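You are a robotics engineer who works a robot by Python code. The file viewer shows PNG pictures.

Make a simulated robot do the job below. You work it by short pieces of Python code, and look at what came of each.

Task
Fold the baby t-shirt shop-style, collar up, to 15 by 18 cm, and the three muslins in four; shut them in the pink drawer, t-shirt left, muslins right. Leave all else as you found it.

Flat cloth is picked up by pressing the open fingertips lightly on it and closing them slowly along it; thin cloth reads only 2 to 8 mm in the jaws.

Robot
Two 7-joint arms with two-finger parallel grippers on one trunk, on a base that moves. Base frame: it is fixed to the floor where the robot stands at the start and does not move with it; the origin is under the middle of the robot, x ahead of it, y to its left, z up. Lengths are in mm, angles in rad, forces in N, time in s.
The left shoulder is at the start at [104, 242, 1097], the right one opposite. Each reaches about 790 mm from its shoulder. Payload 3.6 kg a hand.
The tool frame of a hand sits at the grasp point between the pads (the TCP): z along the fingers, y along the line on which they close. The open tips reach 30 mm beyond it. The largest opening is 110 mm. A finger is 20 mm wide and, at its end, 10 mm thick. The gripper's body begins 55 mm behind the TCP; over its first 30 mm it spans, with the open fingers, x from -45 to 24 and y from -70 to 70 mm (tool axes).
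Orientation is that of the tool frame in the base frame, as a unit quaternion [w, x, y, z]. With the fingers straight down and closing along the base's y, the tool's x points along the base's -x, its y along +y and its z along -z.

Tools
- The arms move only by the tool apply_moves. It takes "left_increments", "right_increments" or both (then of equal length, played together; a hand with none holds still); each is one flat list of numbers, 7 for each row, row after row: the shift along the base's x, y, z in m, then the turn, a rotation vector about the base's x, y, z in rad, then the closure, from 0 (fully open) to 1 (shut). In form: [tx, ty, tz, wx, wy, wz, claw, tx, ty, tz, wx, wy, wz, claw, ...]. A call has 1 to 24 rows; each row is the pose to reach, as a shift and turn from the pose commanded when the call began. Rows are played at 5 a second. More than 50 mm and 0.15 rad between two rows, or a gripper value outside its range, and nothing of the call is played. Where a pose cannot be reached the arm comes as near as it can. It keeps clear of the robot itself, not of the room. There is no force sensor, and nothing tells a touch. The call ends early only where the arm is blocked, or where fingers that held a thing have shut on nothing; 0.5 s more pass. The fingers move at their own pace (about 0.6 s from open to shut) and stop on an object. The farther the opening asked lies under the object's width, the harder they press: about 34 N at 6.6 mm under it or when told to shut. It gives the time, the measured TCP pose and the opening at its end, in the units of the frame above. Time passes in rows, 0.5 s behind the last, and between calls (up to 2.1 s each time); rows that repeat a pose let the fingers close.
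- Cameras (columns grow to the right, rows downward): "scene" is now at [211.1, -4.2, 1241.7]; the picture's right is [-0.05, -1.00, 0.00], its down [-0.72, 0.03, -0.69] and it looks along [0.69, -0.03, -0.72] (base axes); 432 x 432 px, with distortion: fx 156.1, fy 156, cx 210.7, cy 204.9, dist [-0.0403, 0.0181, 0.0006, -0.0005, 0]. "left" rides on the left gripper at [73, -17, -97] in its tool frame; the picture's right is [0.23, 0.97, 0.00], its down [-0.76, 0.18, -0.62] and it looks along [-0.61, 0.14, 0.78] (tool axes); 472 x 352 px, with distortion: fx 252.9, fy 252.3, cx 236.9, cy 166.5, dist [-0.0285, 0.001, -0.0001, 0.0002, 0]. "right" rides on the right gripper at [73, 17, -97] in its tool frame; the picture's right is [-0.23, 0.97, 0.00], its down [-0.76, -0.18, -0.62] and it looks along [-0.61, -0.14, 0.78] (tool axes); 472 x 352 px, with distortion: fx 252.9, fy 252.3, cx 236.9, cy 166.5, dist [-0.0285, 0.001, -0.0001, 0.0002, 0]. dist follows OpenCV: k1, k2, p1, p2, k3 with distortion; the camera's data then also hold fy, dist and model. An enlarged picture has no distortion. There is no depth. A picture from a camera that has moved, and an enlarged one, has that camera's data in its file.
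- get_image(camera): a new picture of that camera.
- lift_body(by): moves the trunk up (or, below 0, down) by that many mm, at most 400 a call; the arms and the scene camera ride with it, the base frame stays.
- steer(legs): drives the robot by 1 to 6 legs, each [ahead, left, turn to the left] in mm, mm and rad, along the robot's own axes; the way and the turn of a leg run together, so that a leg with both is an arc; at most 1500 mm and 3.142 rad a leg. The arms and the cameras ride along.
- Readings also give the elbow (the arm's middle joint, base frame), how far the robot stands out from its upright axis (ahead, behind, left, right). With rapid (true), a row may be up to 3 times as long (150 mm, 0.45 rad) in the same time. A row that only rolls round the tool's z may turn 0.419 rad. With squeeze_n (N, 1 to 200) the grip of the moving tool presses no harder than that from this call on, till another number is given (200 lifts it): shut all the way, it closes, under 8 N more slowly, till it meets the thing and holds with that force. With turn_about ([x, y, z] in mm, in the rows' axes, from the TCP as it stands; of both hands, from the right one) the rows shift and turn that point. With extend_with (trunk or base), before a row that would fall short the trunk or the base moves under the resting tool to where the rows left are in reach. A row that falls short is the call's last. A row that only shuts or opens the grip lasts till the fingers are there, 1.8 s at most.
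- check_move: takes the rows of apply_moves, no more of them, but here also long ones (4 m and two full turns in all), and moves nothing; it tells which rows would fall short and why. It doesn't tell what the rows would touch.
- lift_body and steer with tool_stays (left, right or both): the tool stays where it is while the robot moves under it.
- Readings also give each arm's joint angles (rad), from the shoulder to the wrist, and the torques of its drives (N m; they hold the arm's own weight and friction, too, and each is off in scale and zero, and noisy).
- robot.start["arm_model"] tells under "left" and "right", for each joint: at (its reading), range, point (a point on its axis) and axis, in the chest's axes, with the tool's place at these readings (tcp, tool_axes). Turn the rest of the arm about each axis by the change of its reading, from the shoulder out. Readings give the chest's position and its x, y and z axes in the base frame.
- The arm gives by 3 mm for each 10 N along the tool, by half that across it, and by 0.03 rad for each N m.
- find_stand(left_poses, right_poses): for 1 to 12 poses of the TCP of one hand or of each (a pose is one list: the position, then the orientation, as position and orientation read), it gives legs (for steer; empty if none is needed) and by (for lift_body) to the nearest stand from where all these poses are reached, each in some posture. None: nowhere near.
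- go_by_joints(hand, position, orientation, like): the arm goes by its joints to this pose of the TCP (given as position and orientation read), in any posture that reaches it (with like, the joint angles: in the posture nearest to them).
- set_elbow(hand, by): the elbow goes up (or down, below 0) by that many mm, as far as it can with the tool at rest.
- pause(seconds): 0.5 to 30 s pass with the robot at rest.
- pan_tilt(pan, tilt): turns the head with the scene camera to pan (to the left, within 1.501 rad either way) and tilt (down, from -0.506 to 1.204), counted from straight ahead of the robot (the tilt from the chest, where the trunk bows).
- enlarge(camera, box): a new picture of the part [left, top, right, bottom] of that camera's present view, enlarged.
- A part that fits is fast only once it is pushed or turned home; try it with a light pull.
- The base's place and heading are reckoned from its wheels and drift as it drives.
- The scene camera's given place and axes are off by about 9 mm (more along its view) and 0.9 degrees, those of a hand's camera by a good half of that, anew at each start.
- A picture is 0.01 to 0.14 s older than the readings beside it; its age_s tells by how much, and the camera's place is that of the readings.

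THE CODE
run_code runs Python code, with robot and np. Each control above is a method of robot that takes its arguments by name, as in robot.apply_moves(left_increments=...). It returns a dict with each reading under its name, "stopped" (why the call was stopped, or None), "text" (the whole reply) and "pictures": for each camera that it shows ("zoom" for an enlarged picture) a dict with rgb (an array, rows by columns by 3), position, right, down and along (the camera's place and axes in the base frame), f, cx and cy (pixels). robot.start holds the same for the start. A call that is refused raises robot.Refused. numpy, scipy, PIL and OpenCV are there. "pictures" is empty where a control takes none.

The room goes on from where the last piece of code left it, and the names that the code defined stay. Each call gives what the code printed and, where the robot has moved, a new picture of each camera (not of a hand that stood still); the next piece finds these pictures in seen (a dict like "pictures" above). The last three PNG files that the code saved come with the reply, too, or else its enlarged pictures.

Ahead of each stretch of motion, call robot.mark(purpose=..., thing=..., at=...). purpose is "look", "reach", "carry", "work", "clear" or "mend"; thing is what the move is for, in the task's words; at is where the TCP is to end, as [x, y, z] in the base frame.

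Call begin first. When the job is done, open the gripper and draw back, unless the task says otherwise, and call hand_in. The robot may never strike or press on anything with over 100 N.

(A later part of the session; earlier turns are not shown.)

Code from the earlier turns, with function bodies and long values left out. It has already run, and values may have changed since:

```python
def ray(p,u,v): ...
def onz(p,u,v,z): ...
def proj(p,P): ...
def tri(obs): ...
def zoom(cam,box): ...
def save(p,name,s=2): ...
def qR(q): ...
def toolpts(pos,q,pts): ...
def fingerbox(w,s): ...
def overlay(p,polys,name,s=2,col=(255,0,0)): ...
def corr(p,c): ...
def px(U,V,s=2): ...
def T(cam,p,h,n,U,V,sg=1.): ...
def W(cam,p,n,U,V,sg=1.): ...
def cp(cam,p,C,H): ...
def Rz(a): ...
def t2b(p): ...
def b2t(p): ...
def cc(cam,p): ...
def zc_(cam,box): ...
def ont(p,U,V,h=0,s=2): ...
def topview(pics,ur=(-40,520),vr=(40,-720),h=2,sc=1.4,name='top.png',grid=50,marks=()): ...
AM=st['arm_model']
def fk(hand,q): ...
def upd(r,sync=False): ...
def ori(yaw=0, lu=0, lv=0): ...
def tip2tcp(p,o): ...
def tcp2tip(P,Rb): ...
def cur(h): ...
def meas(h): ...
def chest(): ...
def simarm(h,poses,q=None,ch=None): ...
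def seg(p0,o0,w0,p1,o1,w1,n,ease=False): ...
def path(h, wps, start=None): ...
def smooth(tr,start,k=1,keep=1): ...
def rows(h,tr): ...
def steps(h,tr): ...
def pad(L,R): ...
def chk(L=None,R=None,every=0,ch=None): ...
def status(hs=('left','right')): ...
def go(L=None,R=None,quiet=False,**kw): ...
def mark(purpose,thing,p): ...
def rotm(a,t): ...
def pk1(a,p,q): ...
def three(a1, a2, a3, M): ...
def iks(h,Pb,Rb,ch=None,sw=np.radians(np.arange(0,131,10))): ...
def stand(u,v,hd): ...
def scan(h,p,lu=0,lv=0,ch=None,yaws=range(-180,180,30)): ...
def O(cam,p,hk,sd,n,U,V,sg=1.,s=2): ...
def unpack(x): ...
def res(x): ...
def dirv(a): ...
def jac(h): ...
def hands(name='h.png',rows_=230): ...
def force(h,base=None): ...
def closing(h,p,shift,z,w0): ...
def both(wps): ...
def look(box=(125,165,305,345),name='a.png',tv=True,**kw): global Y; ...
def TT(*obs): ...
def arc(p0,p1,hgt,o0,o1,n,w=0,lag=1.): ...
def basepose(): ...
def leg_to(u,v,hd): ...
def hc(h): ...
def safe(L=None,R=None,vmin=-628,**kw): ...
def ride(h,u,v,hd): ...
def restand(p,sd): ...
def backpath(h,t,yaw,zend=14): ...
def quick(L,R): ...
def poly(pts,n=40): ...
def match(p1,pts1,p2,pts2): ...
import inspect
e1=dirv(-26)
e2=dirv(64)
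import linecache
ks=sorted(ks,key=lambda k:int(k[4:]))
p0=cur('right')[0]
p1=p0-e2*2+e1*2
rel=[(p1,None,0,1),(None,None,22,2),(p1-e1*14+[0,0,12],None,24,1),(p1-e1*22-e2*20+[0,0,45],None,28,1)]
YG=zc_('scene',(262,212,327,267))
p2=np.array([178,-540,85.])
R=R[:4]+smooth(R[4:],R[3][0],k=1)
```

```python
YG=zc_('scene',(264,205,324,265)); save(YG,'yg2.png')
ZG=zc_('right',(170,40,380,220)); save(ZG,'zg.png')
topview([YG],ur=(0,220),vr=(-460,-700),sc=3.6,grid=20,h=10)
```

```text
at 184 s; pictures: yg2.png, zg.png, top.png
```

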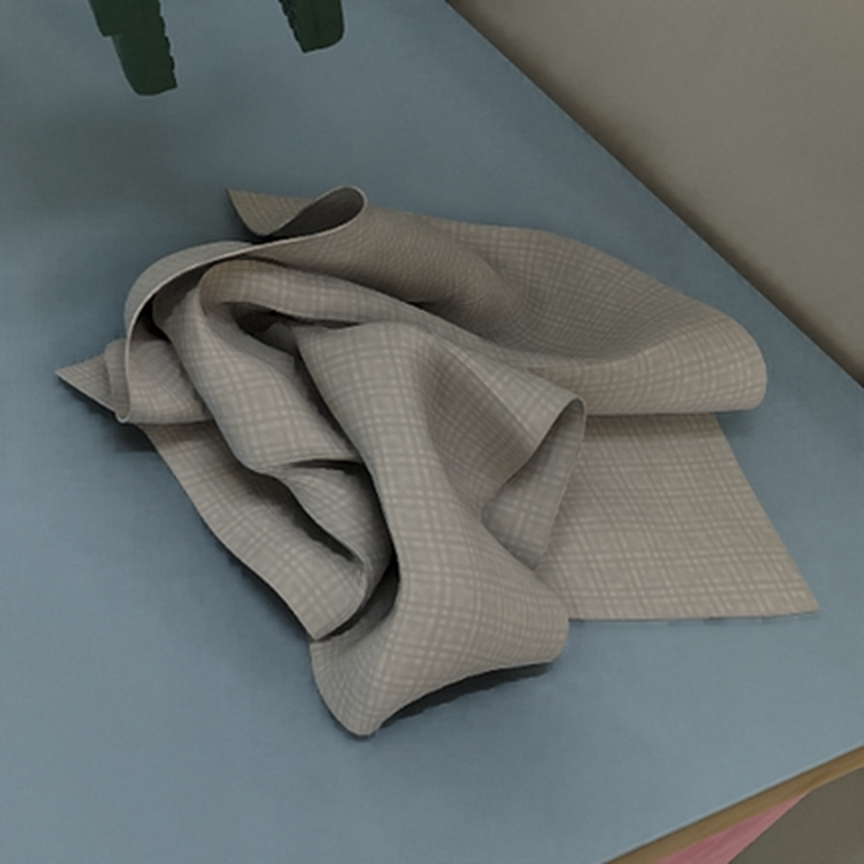

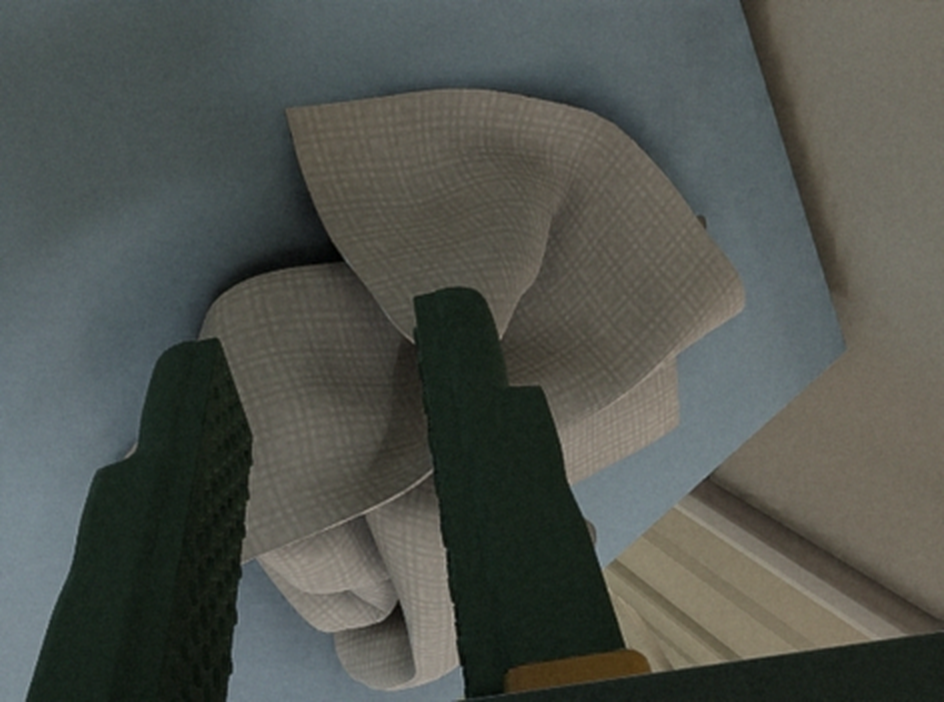

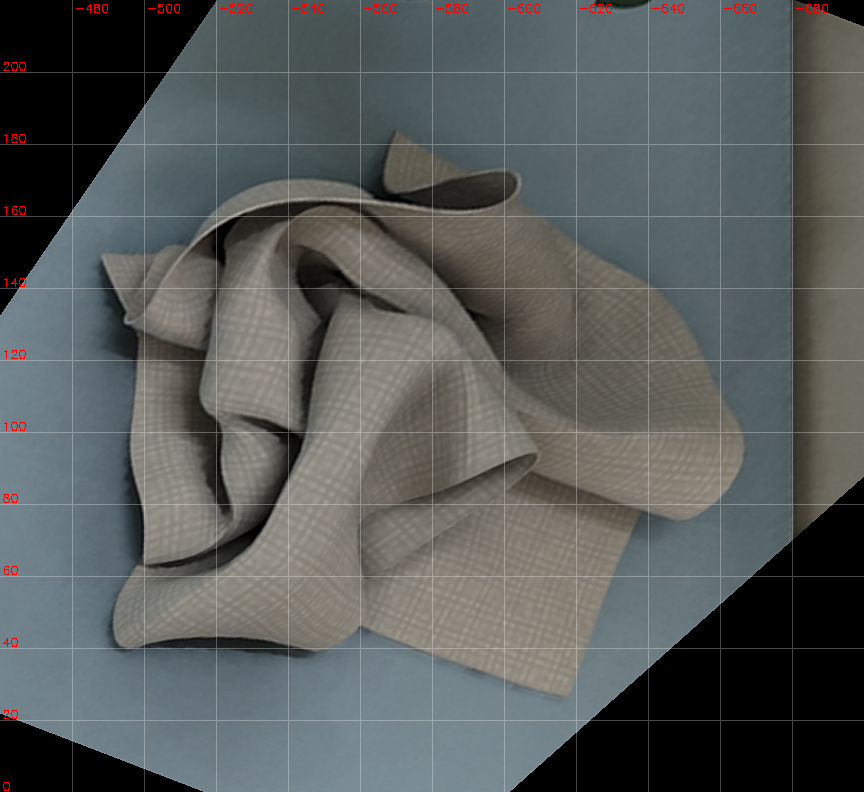

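```python
print('G2',TT((YG,227,188),(ZG,287,108)))
def ray(p,U,V,hs): return [ont(p,U,V,h) for h in hs]
# epipolar intersection of a scene edge point with the edge polyline in the hand picture
def onpoly(pA,UV,pB,poly):
    best=None
    poly=np.array(poly,float)
    for a,b in zip(poly,poly[1:]):
        for s in np.linspace(0,1,21):
            q=a+(b-a)*s; X,e=TT((pA,*UV),(pB,*q))
            if best is None or max(e)<best[0]: best=(max(e),X,q.round())
    return best
edge1=[(287,108),(300,170),(320,220),(345,262),(380,305),(412,340)]
for UV in [(236,208),(250,228),(270,236),(300,215),(330,193)]: print(UV,onpoly(YG,UV,ZG,edge1))
edge2=[(287,108),(380,96),(470,89),(540,98),(610,122),(670,180),(740,275)]
for UV in [(260,194),(300,199),(400,211),(470,224),(560,232)]: print(UV,onpoly(YG,UV,ZG,edge2))
print(ray(YG,55,372,(2,6,10)))
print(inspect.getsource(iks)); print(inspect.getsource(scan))
```

```text
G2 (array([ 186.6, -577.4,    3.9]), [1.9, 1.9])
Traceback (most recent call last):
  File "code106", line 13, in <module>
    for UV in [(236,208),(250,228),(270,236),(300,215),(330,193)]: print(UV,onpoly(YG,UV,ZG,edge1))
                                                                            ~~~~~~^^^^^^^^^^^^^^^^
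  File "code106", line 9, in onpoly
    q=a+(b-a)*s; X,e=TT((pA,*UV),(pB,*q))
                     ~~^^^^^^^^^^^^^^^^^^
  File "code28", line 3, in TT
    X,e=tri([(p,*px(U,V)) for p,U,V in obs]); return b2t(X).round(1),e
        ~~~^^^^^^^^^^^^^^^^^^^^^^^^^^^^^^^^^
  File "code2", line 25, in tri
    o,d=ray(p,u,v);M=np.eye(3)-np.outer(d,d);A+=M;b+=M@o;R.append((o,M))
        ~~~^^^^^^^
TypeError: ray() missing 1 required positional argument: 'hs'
at 184 s; pictures: none, as the robot has not moved
```

```python
import ast
src=''.join(linecache.getlines('code2'))
for node in ast.parse(src).body:
    if isinstance(node,ast.FunctionDef) and node.name=='ray':
        s_=ast.get_source_segment(src,node); print(s_); exec(s_,globals())
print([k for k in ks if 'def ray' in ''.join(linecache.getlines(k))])
print('G2',TT((YG,227,188),(ZG,287,108)))
for UV in [(236,208),(250,228),(270,236),(300,215),(330,193)]: print(UV,onpoly(YG,UV,ZG,edge1))
edge2=[(287,108),(380,96),(470,89),(540,98),(610,122),(670,180),(740,275)]
for UV in [(260,194),(300,199),(400,211),(470,224),(560,232)]: print(UV,onpoly(YG,UV,ZG,edge2))
print([ont(YG,55,372,h) for h in (2,6,10)])
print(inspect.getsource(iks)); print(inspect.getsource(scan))
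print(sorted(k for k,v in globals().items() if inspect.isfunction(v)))
```

```text
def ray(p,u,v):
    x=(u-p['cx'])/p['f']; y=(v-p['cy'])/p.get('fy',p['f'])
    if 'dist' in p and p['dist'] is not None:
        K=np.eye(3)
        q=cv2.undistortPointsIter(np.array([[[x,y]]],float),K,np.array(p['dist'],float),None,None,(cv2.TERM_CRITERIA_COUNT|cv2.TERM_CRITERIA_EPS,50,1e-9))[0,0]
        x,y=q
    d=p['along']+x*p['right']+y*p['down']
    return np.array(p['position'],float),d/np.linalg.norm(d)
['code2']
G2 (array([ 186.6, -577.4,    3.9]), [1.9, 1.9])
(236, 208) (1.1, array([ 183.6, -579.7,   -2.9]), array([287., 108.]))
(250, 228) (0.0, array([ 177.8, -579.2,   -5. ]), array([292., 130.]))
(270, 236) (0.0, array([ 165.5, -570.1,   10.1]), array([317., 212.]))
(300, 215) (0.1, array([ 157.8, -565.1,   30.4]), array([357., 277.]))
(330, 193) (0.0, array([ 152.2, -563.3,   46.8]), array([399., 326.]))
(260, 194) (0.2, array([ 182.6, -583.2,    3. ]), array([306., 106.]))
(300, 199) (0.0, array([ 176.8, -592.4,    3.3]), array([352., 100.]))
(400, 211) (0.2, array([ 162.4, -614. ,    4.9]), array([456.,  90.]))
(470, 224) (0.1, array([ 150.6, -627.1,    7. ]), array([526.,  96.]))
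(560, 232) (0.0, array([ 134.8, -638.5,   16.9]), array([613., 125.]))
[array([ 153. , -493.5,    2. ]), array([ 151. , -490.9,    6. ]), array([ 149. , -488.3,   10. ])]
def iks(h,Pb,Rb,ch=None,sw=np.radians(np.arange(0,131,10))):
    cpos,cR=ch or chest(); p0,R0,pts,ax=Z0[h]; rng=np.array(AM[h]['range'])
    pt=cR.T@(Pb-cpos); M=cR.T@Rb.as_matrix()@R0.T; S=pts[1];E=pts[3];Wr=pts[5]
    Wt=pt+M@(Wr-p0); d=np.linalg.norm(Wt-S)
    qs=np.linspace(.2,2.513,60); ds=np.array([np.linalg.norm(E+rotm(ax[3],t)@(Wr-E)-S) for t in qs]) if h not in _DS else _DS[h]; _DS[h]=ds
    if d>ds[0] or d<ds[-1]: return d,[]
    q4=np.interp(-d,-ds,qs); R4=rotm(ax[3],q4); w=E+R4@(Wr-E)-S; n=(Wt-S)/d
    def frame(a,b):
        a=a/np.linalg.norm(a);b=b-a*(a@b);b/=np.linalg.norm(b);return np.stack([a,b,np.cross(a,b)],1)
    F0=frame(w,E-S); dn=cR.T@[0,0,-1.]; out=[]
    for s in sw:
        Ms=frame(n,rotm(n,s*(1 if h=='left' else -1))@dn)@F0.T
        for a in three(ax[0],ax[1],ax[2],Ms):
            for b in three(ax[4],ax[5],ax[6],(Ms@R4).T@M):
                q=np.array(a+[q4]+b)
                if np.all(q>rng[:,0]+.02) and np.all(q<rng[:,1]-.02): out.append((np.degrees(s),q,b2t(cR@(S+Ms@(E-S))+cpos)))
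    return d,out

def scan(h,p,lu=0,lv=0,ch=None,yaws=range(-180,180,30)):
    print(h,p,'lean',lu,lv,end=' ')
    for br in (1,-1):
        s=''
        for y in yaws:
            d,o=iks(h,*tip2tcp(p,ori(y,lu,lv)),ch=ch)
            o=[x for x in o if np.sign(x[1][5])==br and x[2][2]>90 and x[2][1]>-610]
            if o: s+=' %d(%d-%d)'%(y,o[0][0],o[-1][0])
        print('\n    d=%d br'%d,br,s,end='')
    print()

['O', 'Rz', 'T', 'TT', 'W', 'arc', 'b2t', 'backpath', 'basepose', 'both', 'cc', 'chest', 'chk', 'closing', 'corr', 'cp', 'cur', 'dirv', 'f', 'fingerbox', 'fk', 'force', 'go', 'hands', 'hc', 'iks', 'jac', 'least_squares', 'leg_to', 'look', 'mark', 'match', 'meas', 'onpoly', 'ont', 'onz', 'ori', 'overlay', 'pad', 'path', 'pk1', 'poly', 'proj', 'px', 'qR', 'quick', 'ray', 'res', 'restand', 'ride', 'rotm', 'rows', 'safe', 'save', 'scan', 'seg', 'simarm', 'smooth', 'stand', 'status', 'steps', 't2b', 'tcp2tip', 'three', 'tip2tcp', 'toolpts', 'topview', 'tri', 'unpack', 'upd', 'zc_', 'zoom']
at 184 s; pictures: none, as the robot has not moved
```

```python
def lean(yaw,amount,direc):
    d=dirv(direc); return ori(yaw,amount*d[0],amount*d[1])
gG=np.array([176,-585,0.])
for yaw in (-90,-75,-60):
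  for am in (10,15,22):
    o=lean(yaw,am,yaw+180)
    R=path('right',[(gG+[0,22,62],o,26,16),(gG+[0,0,8],None,None,4)])
    s=simarm('right',[tip2tcp(p,o) for p,o,w in R]); E=np.array([x[1] for x in s])
    print(yaw,am,'elb min v',E[:,1].min().round(),'end',E[-1].round(),s[-1][0].round(2),'err',round(max(x[3] for x in s),1))
# purple edge
print(ont(Y,587,597,2),ont(Y,598,282,12),ont(Y,269,245,10),ont(Y,217,545,2))
```

```text
-90 10 elb min v -631.0 end [ -71. -631.  349.] [ 1.97  0.72 -2.15  1.56 -2.    1.41 -1.46] err 0.0
-90 15 elb min v -624.0 end [ -62. -624.  355.] [ 2.    0.67 -2.19  1.59 -2.07  1.43 -1.38] err 0.0
-90 22 elb min v -611.0 end [ -47. -611.  362.] [ 2.02  0.6  -2.26  1.62 -2.16  1.47 -1.28] err 0.1
-75 10 elb min v -635.0 end [ -78. -635.  355.] [ 2.    0.74 -2.18  1.6  -1.99  1.33 -1.67] err 0.0
-75 15 elb min v -630.0 end [ -71. -630.  361.] [ 2.03  0.7  -2.24  1.65 -2.08  1.33 -1.56] err 0.0
-75 22 elb min v -620.0 end [ -59. -620.  370.] [ 2.06  0.65 -2.31  1.71 -2.2   1.35 -1.41] err 0.0
-60 10 elb min v -638.0 end [ -84. -638.  360.] [ 2.03  0.75 -2.22  1.64 -1.97  1.25 -1.89] err 0.0
-60 15 elb min v -635.0 end [ -81. -635.  367.] [ 2.06  0.74 -2.28  1.71 -2.07  1.23 -1.75] err 0.0
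-60 22 elb min v -628.0 end [ -73. -628.  377.] [ 2.1   0.7  -2.36  1.79 -2.23  1.22 -1.56] err 0.0
[  45.3 -295.7    2. ] [ 148.3 -351.4   12. ] [ 213.  -234.1   10. ] [ 107.8 -181.8    2. ]
at 184 s; pictures: none, as the robot has not moved
```

```python
s0=np.array([89,-339,0.])
Lp=path('left',[(s0+[10,25,70],ori(-112,0,3),80,12),(s0+[0,-2,30],ori(-118,0,0),None,2),(s0+[0,0,7],None,None,2)])
Lp=smooth(Lp,cur('left')[0],keep=3)
Lp+=path('left',[((99,-305,7),ori(-104),None,4),((103,-255,7),ori(-92),None,4),((103,-190,7),ori(-90),None,4),((103,-156,7),None,None,3,'e')],start=Lp[-1])
oG=lean(-88,22,92)
Rp=path('right',[(None,None,None,12),(gG+[4,25,68],oG,26,15),(gG+[2,6,26],None,None,4)])
print(quick(Lp,Rp),len(Lp),len(Rp))
mark('carry','purple muslin',(103,-156,7))
safe(Lp,Rp)
look(box=(110,170,330,340))
ZG2=zc_('right',(130,30,370,210)); save(ZG2,'zg.png')
```

```text
('every row is in reach', (np.float64(-610.0), array([ 2.07,  0.6 , -2.26,  1.65, -2.15,  1.49, -1.31]))) 31 31
t 192.2
left tip [ 103.2 -155.5    6.7] d [ 0.2  0.5 -0.3] rot 0.005 w 80.3 elb [196. 116. 194.] q [ 1.34  0.5  -1.45  2.22  1.92 -2.15  1.16] tq [11.2 -0.5  5.8  1.8 -0.1 -0.1 -0.1]
right tip [ 178.3 -577.9   26.3] d [0.3 1.1 0.3] rot 0.004 w 25.5 elb [ -49. -610.  375.] q [ 2.07  0.6  -2.26  1.66 -2.14  1.49 -1.3 ] tq [17.  -0.7  3.6 -2.2 -0.3  0.1  0.1]
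at 192 s; pictures: scene, right, left, a.png, top.png, zg.png
```

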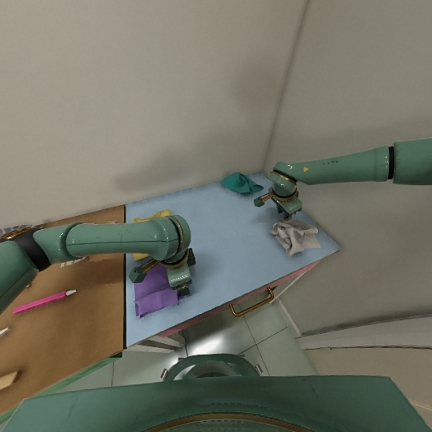

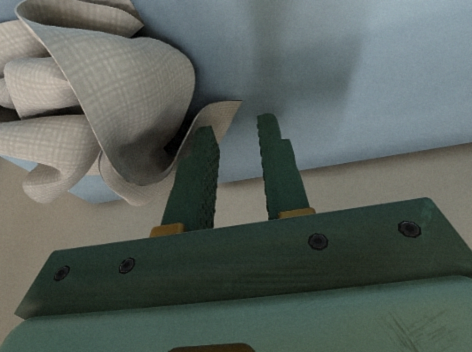

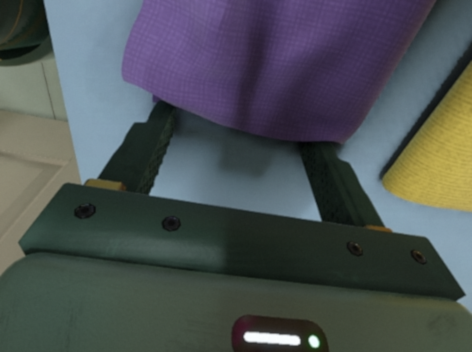

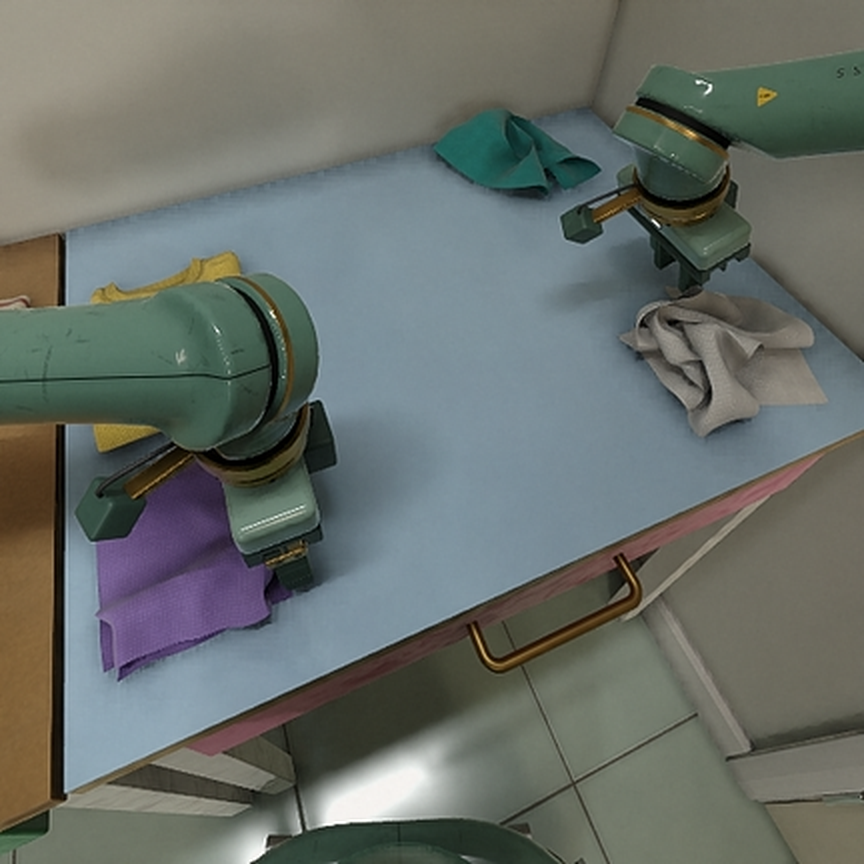

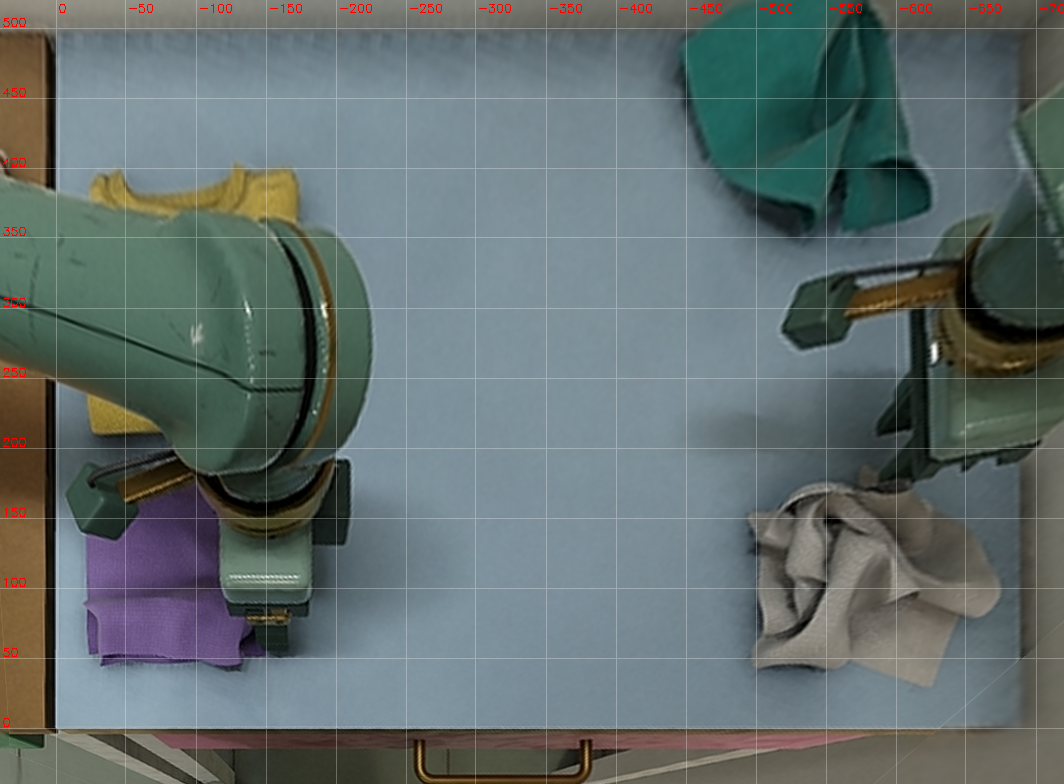

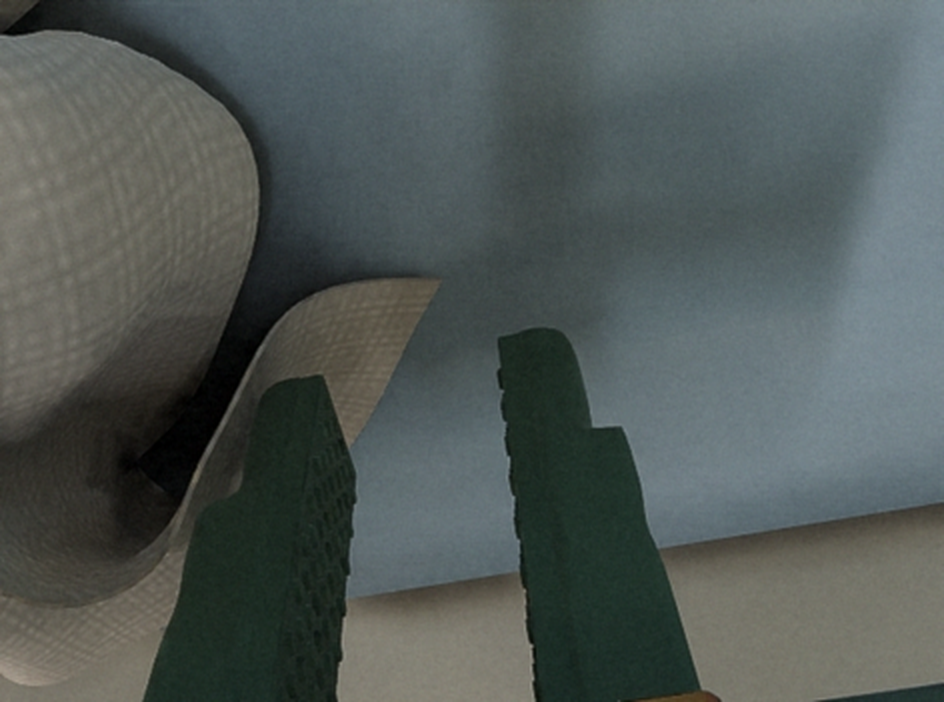

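```python
print('G2',TT((ZG2,440,281),(ZG,287,108)),TT((ZG2,440,281),(YG,227,188)))
for UV in [(400,279),(340,285),(300,303),(262,345),(225,420)]: print(UV,onpoly(ZG2,UV,ZG,edge1))
for UV in [(400,355),(360,435)]: print(UV,onpoly(ZG2,UV,ZG,edge2))
print(ont(ZG2,440,281,1),ont(ZG2,360,435,1))
```

```text
G2 (array([ 184.3, -579.9,   -0.8]), [0.6, 0.6]) (array([ 185.5, -572.7,    6.4]), [0.4, 0.4])
(400, 279) (0.1, array([ 178.4, -578.2,   -1.7]), array([292., 133.]))
(340, 285) (0.0, array([ 169. , -573.5,    1.7]), array([305., 182.]))
(300, 303) (0.1, array([ 163.2, -570.6,    6.5]), array([318., 215.]))
(262, 345) (0.1, array([ 157.8, -567.8,   16.2]), array([339., 252.]))
(225, 420) (0.1, array([ 153. , -565.3,   31.1]), array([371., 294.]))
(400, 355) (0.2, array([ 175. , -594.2,    0.8]), array([357.,  99.]))
(360, 435) (0.1, array([ 162.4, -613.6,    2.7]), array([452.,  90.]))
[ 185.  -577.7    1. ] [ 162.  -615.9    1. ]
at 192 s; pictures: none, as the robot has not moved
```

```python
gG=np.array([174.5,-584.5,0.])
Rp=path('right',[(gG+[0,1,14],None,26,1),(gG+[0,0,7.3],None,None,2)])+closing('right',gG,[3,0,0],7.3,26)
Lp=path('left',[((103,-166,10),None,None,1),((105,-180,55),None,60,2),((150,-330,100),ori(-90,0,12),28,7)]); Lp=Lp[:1]+smooth(Lp[1:],Lp[0][0])
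mark('reach','grey muslin',gG+[0,0,7])
safe(Lp,Rp); hands(rows_=240)
```

```text
t 194.7
left tip [ 150.  -329.6   99.4] d [ 0.   0.4 -0.6] rot 0.010 w 27.8 elb [196. -12. 233.] q [ 1.49  0.1  -1.24  1.7   1.94 -2.1   0.97] tq [14.  -1.9  7.4  1.5 -0.2  0.2 -0.1]
right tip [ 177.4 -583.3    8.2] d [-0.1  1.2  0.9] rot 0.006 w 0.0 elb [ -47. -611.  364.] q [ 2.03  0.6  -2.26  1.63 -2.16  1.45 -1.28] tq [15.5  0.   3.4 -1.9 -0.4 -0.   0.1]
at 195 s; pictures: scene, right, left, h.png
```

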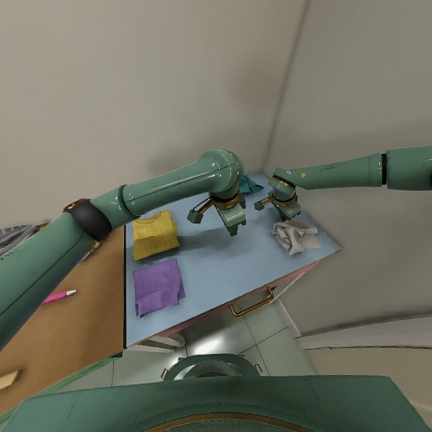

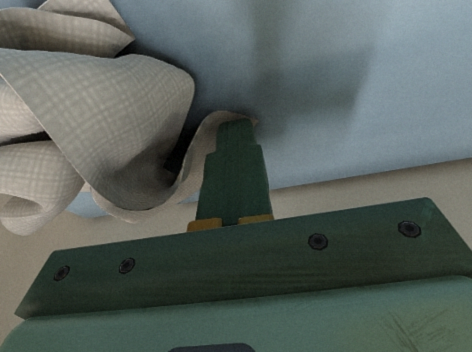

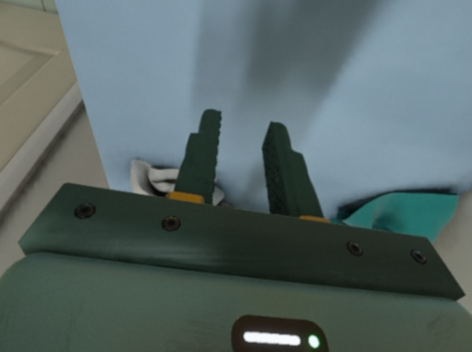

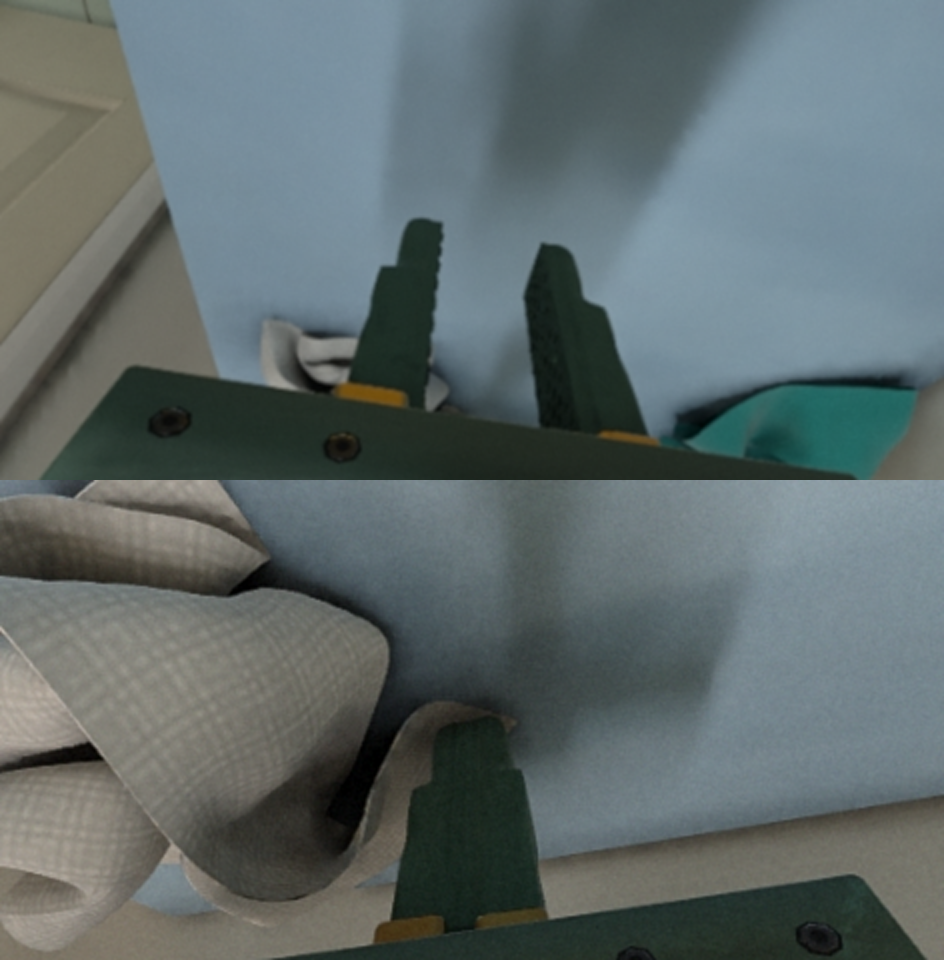

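```python
mark('mend','grey muslin',gG+[0,0,5])
Rp=path('right',[((179,-582,17),None,None,1),((179,-581,18),lean(-88,18,92),28,3)])
safe(None,Rp)
ZG3=zc_('right',(130,30,370,210)); save(ZG3,'zg.png')
topview([ZG3],ur=(130,220),vr=(-530,-630),sc=8,grid=10,h=1)
```

```text
t 195.8
right tip [ 179.4 -580.1   18.8] d [0.4 0.9 0.8] rot 0.005 w 28.1 elb [ -55. -617.  367.] q [ 2.04  0.64 -2.23  1.62 -2.09  1.45 -1.36] tq [16.1 -0.2  3.8 -1.9 -0.3 -0.   0.1]
at 196 s; pictures: scene, right, zg.png, top.png
```

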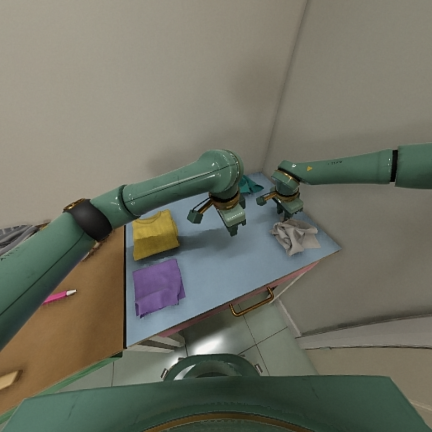

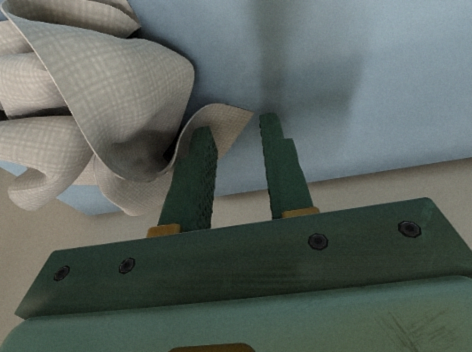

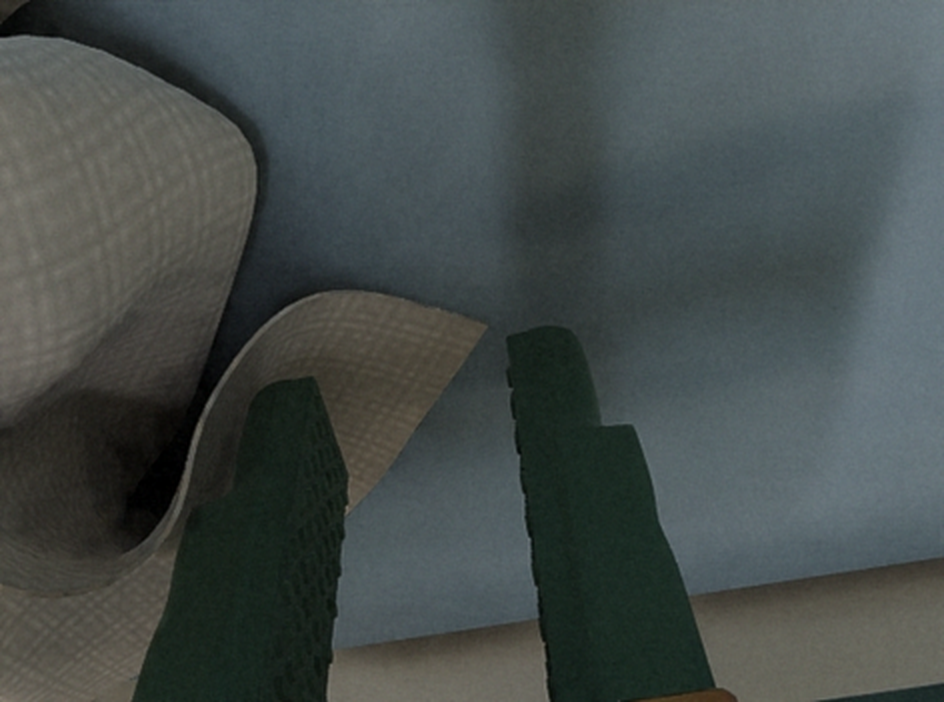

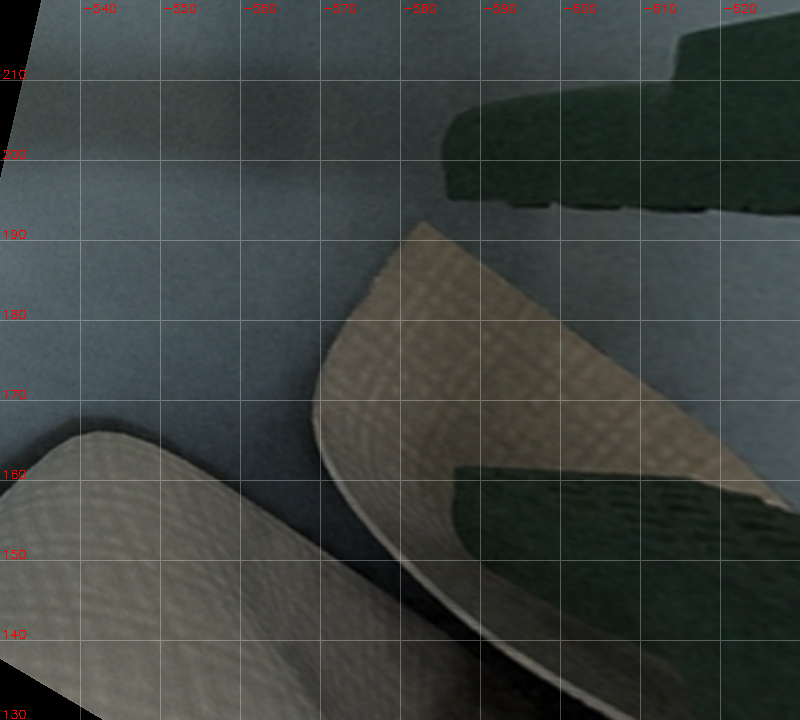

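```python
gG=np.array([173,-591,0.]); o=lean(-88,19,92)
Rp=path('right',[(gG+[0,1,13],o,25,1),(gG+[0,0,4.5],None,None,2)])
safe(None,Rp)
go(None,closing('right',gG,[0,0,0],4.5,25)); save(zc_('right',(130,30,370,210)),'zg.png')
```

```text
t 196.6
right tip [ 174.  -590.     7.4] d [1.  1.  2.9] rot 0.006 w 25.2 elb [ -57. -620.  361.] q [ 2.02  0.65 -2.25  1.62 -2.12  1.43 -1.34] tq [13.3 -1.2  2.9 -1.3 -0.1 -0.3  0.2]
t 202.8
right tip [ 173.8 -589.9    7.4] d [0.8 1.1 2.9] rot 0.007 w 1.1 elb [ -57. -619.  361.] q [ 2.02  0.65 -2.25  1.62 -2.12  1.43 -1.34] tq [13.6 -0.6  2.8 -1.4 -0.2 -0.2  0.1]
at 203 s; pictures: scene, right, zg.png
```

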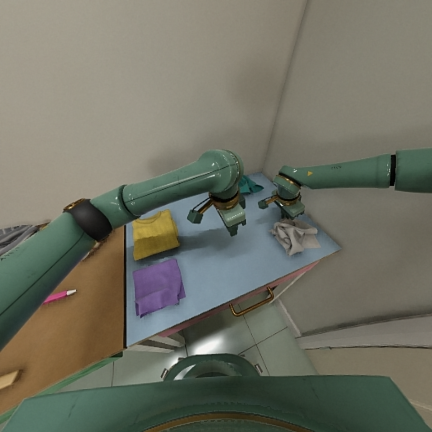

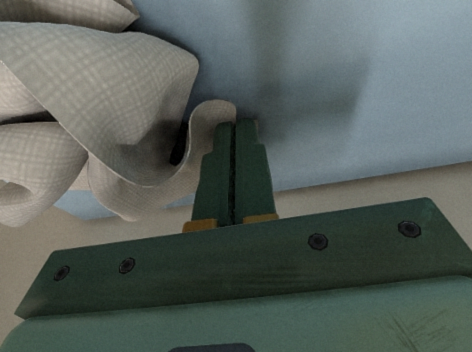

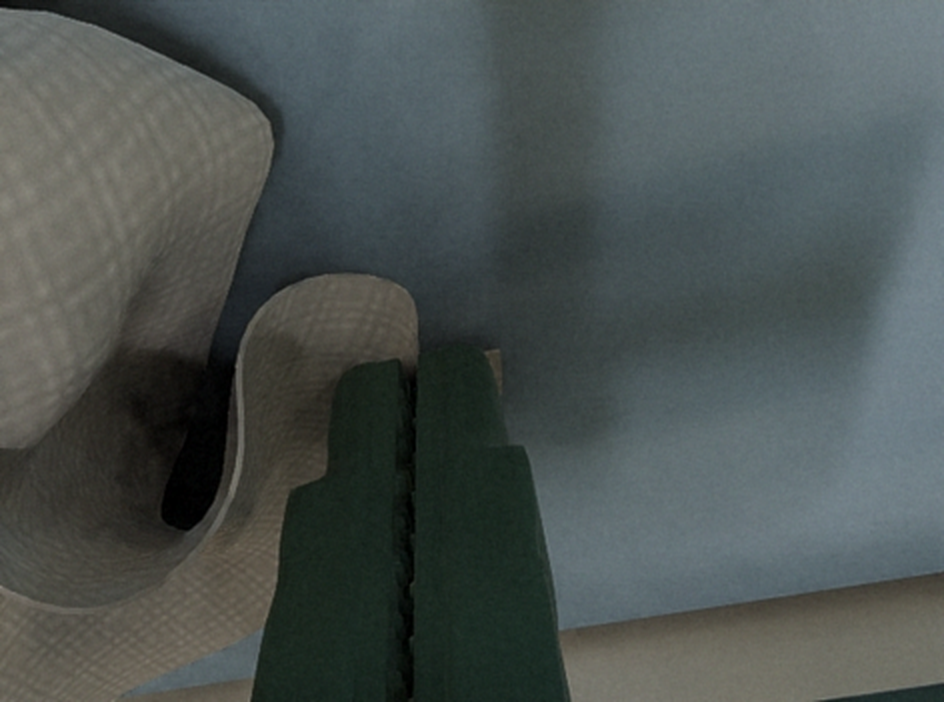

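```python
Rp=path('right',[((178,-588,30),None,0,2),((235,-565,135),ori(-112,4,20),0,7)]); Rp=smooth(Rp,cur('right')[0])
print(quick(None,Rp)); mark('work','grey muslin',(235,-565,135))
safe(None,Rp)
look(box=(235,165,335,275),tv=False); hands(rows_=240)
```

```text
('every row is in reach', (np.float64(-619.0), array([ 2.19,  0.43, -2.18,  1.31, -1.95,  1.76, -1.3 ])))
t 205.2
right tip [ 235.3 -563.4  136.4] d [0.3 1.6 1.4] rot 0.008 w 0.7 elb [ -19. -566.  418.] q [ 2.19  0.43 -2.18  1.32 -1.95  1.77 -1.29] tq [17.9 -0.5  2.9 -3.8 -0.3  0.1  0.1]
at 205 s; pictures: scene, right, a.png, h.png
```

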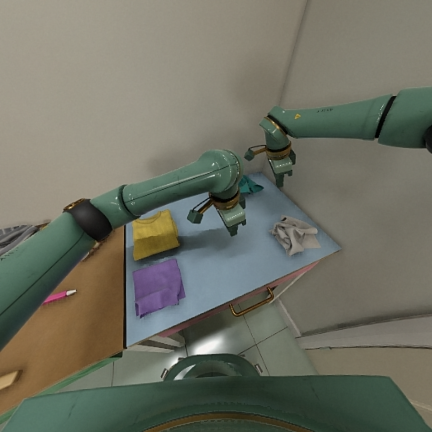

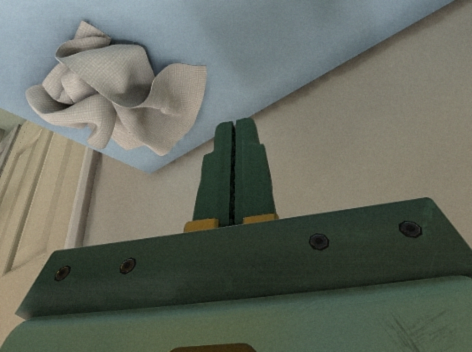

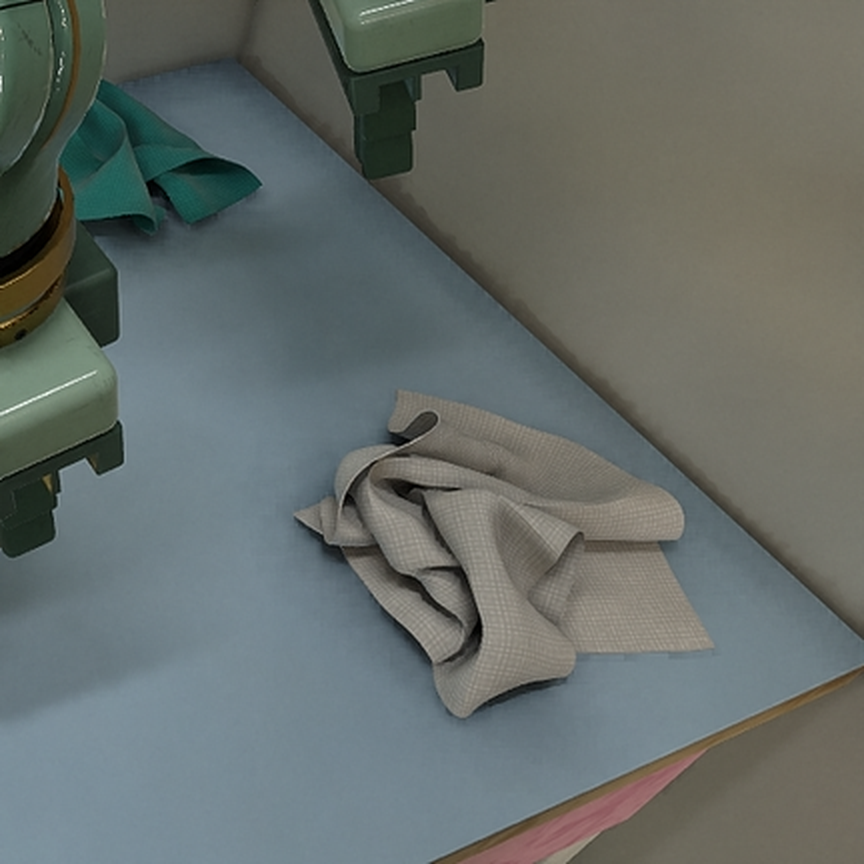

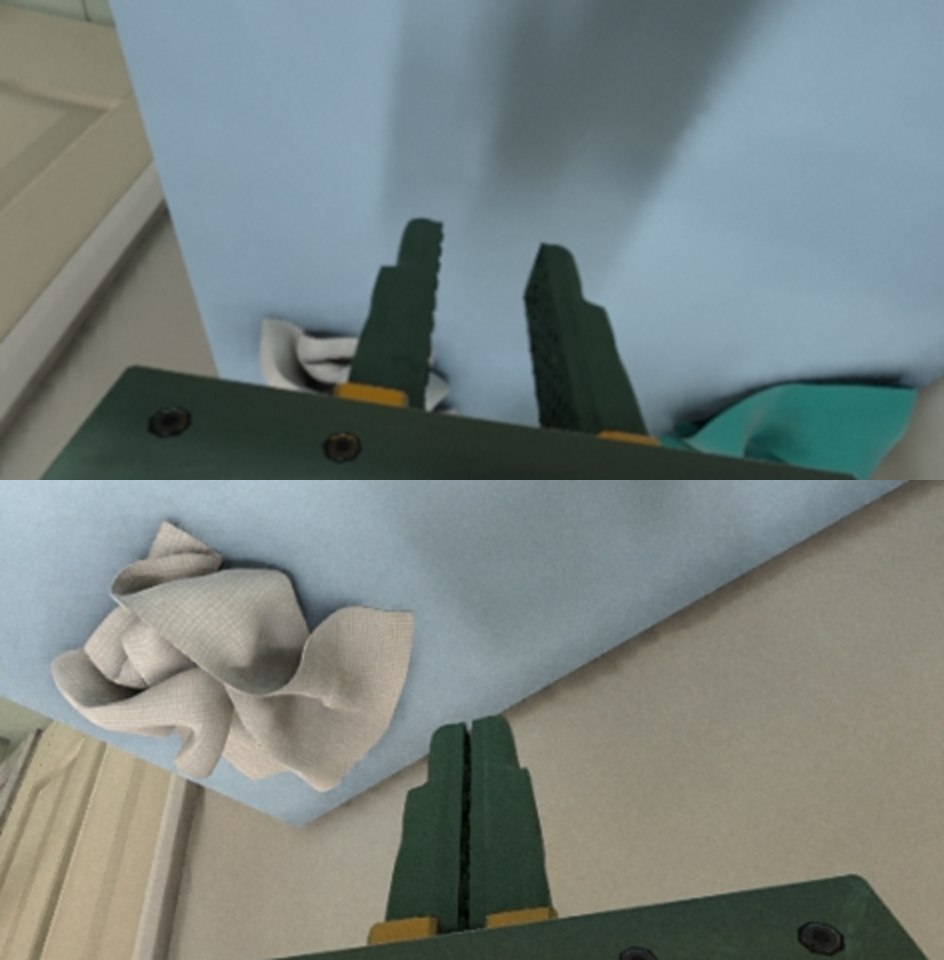

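```python
YG=zc_('scene',(264,205,324,265)); save(YG,'yg2.png')
ZG=zc_('right',(10,0,240,170)); save(ZG,'zg.png')
topview([ZG],ur=(90,250),vr=(-470,-660),sc=5,grid=10,h=1)
```

```text
at 205 s; pictures: yg2.png, zg.png, top.png
```

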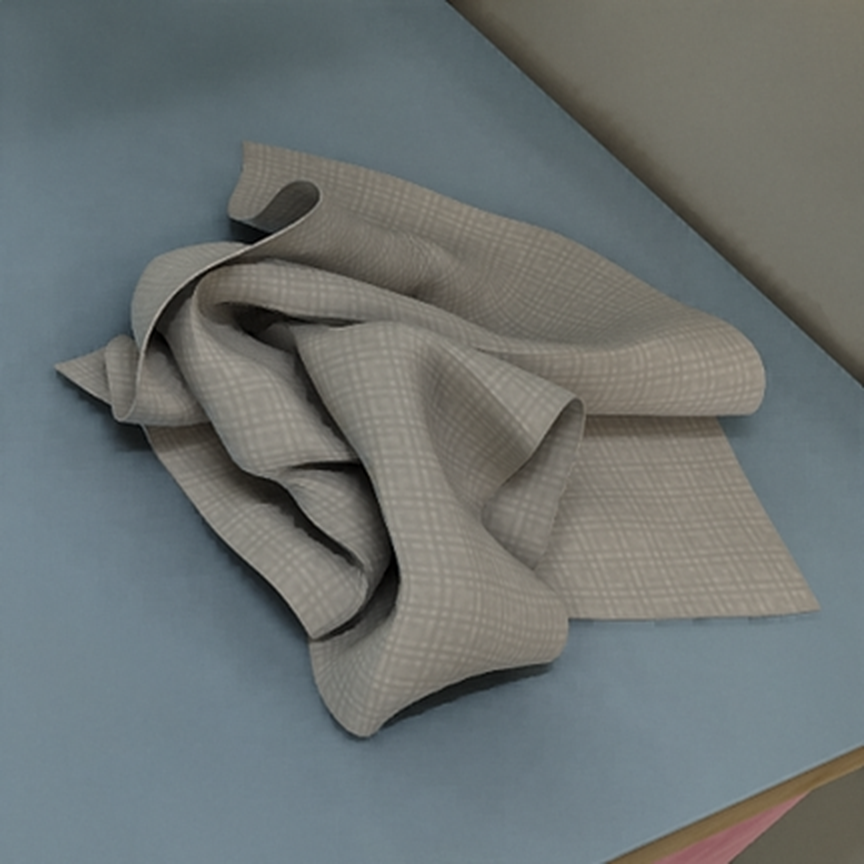

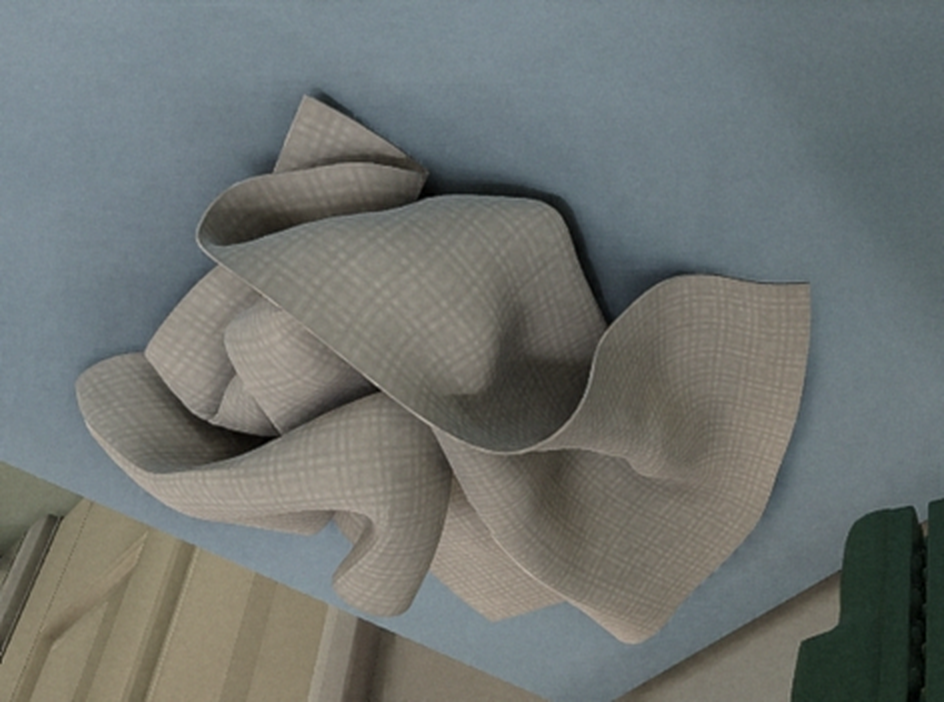

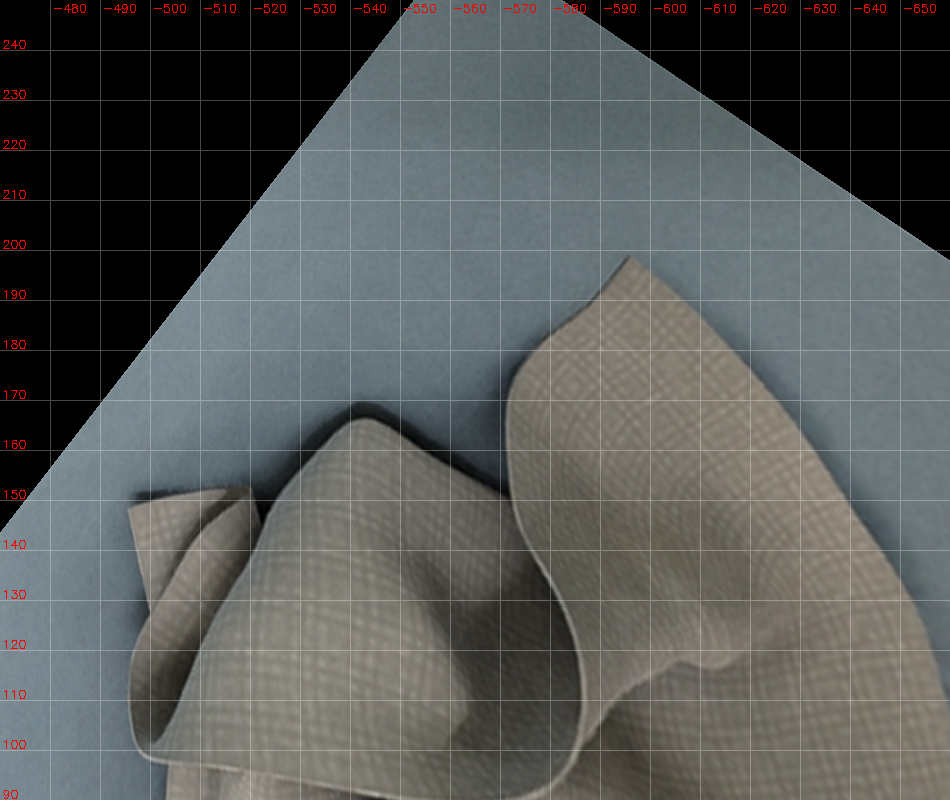

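```python
for yaw in (-131,-221):
  for lv in (0,6):
    d,o=iks('right',*tip2tcp([184,-597,5],ori(yaw,0,lv)),sw=np.radians(np.arange(30,171,10)))
    print(yaw,lv,round(d))
    for x in o:
        if x[1][5]>0 and x[1][2]<0: print('   ',round(x[0]),x[1].round(2),x[2].round())
for yaw in (-131,-221):
    R=path('right',[((190,-590,60),ori(yaw,0,4),27,14),((184,-597,5),None,None,4)])
    s=simarm('right',[tip2tcp(p,o) for p,o,w in R]); print(yaw,s[-1][0].round(2),s[-1][1].round())
```

```text
-131 0 495
    30 [ 0.96  0.42 -0.31  1.41  2.57  2.69 -2.09] [ -84. -555.  125.]
    70 [ 1.29  0.75 -1.05  1.41 -2.64  2.03 -1.32] [-103. -630.  213.]
    80 [ 1.43  0.8  -1.28  1.41 -2.43  1.87 -1.2 ] [-102. -639.  242.]
    90 [ 1.58  0.81 -1.53  1.41 -2.23  1.71 -1.11] [ -98. -644.  271.]
    100 [ 1.74  0.8  -1.78  1.41 -2.04  1.56 -1.04] [ -92. -645.  300.]
    110 [ 1.89  0.77 -2.02  1.41 -1.85  1.41 -0.99] [ -83. -641.  328.]
    120 [ 2.01  0.71 -2.24  1.41 -1.66  1.27 -0.96] [ -72. -632.  355.]
    130 [ 2.11  0.64 -2.44  1.41 -1.46  1.13 -0.96] [ -60. -619.  379.]
-131 6 486
    30 [ 0.95  0.39 -0.34  1.46  2.43  2.72 -2.11] [ -85. -548.  119.]
    40 [ 1.    0.5  -0.49  1.46  2.74  2.56 -1.87] [ -92. -572.  136.]
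    70 [ 1.28  0.74 -1.06  1.46 -2.77  2.08 -1.29] [-100. -627.  210.]
    80 [ 1.43  0.78 -1.3   1.46 -2.56  1.92 -1.16] [ -98. -637.  240.]
    90 [ 1.58  0.8  -1.54  1.46 -2.36  1.76 -1.04] [ -94. -642.  270.]
    100 [ 1.74  0.79 -1.79  1.46 -2.17  1.6  -0.95] [ -87. -642.  300.]
    110 [ 1.89  0.75 -2.03  1.46 -1.98  1.45 -0.89] [ -78. -637.  330.]
    120 [ 2.02  0.69 -2.24  1.46 -1.8   1.3  -0.84] [ -67. -628.  357.]
    130 [ 2.12  0.61 -2.44  1.46 -1.61  1.15 -0.82] [ -55. -614.  382.]
-221 0 495
    30 [ 0.97  0.42 -0.31  1.41  2.58  2.69 -0.52] [ -84. -555.  125.]
    70 [ 1.29  0.75 -1.05  1.41 -2.64  2.03  0.25] [-103. -630.  213.]
    80 [ 1.43  0.8  -1.28  1.41 -2.43  1.87  0.37] [-102. -639.  242.]
    90 [ 1.58  0.81 -1.53  1.41 -2.23  1.71  0.46] [ -98. -644.  271.]
    100 [ 1.74  0.8  -1.78  1.41 -2.04  1.56  0.53] [ -91. -645.  300.]
    110 [ 1.89  0.77 -2.02  1.41 -1.85  1.41  0.58] [ -83. -640.  328.]
    120 [ 2.01  0.71 -2.24  1.41 -1.66  1.27  0.61] [ -72. -632.  355.]
    130 [ 2.11  0.64 -2.44  1.41 -1.46  1.13  0.61] [ -60. -619.  379.]
-221 6 486
    30 [ 0.95  0.39 -0.34  1.46  2.43  2.72 -0.54] [ -84. -548.  119.]
    40 [ 1.    0.5  -0.49  1.46  2.74  2.56 -0.29] [ -92. -572.  136.]
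    70 [ 1.28  0.74 -1.06  1.46 -2.77  2.08  0.28] [-100. -627.  210.]
    80 [ 1.43  0.78 -1.3   1.46 -2.56  1.92  0.41] [ -98. -637.  240.]
    90 [ 1.58  0.8  -1.54  1.46 -2.36  1.76  0.53] [ -94. -642.  270.]
    100 [ 1.74  0.79 -1.79  1.46 -2.17  1.6   0.62] [ -87. -642.  300.]
    110 [ 1.89  0.75 -2.03  1.46 -1.98  1.45  0.68] [ -78. -637.  330.]
    120 [ 2.02  0.69 -2.24  1.46 -1.8   1.3   0.73] [ -67. -628.  357.]
    130 [ 2.12  0.61 -2.44  1.46 -1.61  1.15  0.75] [ -55. -614.  382.]
-131 [ 1.91  0.75 -2.05  1.45 -1.92  1.41 -0.91] [ -79. -638.  333.]
-221 [ 1.81  0.78 -1.9   1.45 -2.03  1.51  0.62] [ -85. -641.  314.]
at 205 s; pictures: none, as the robot has not moved
```

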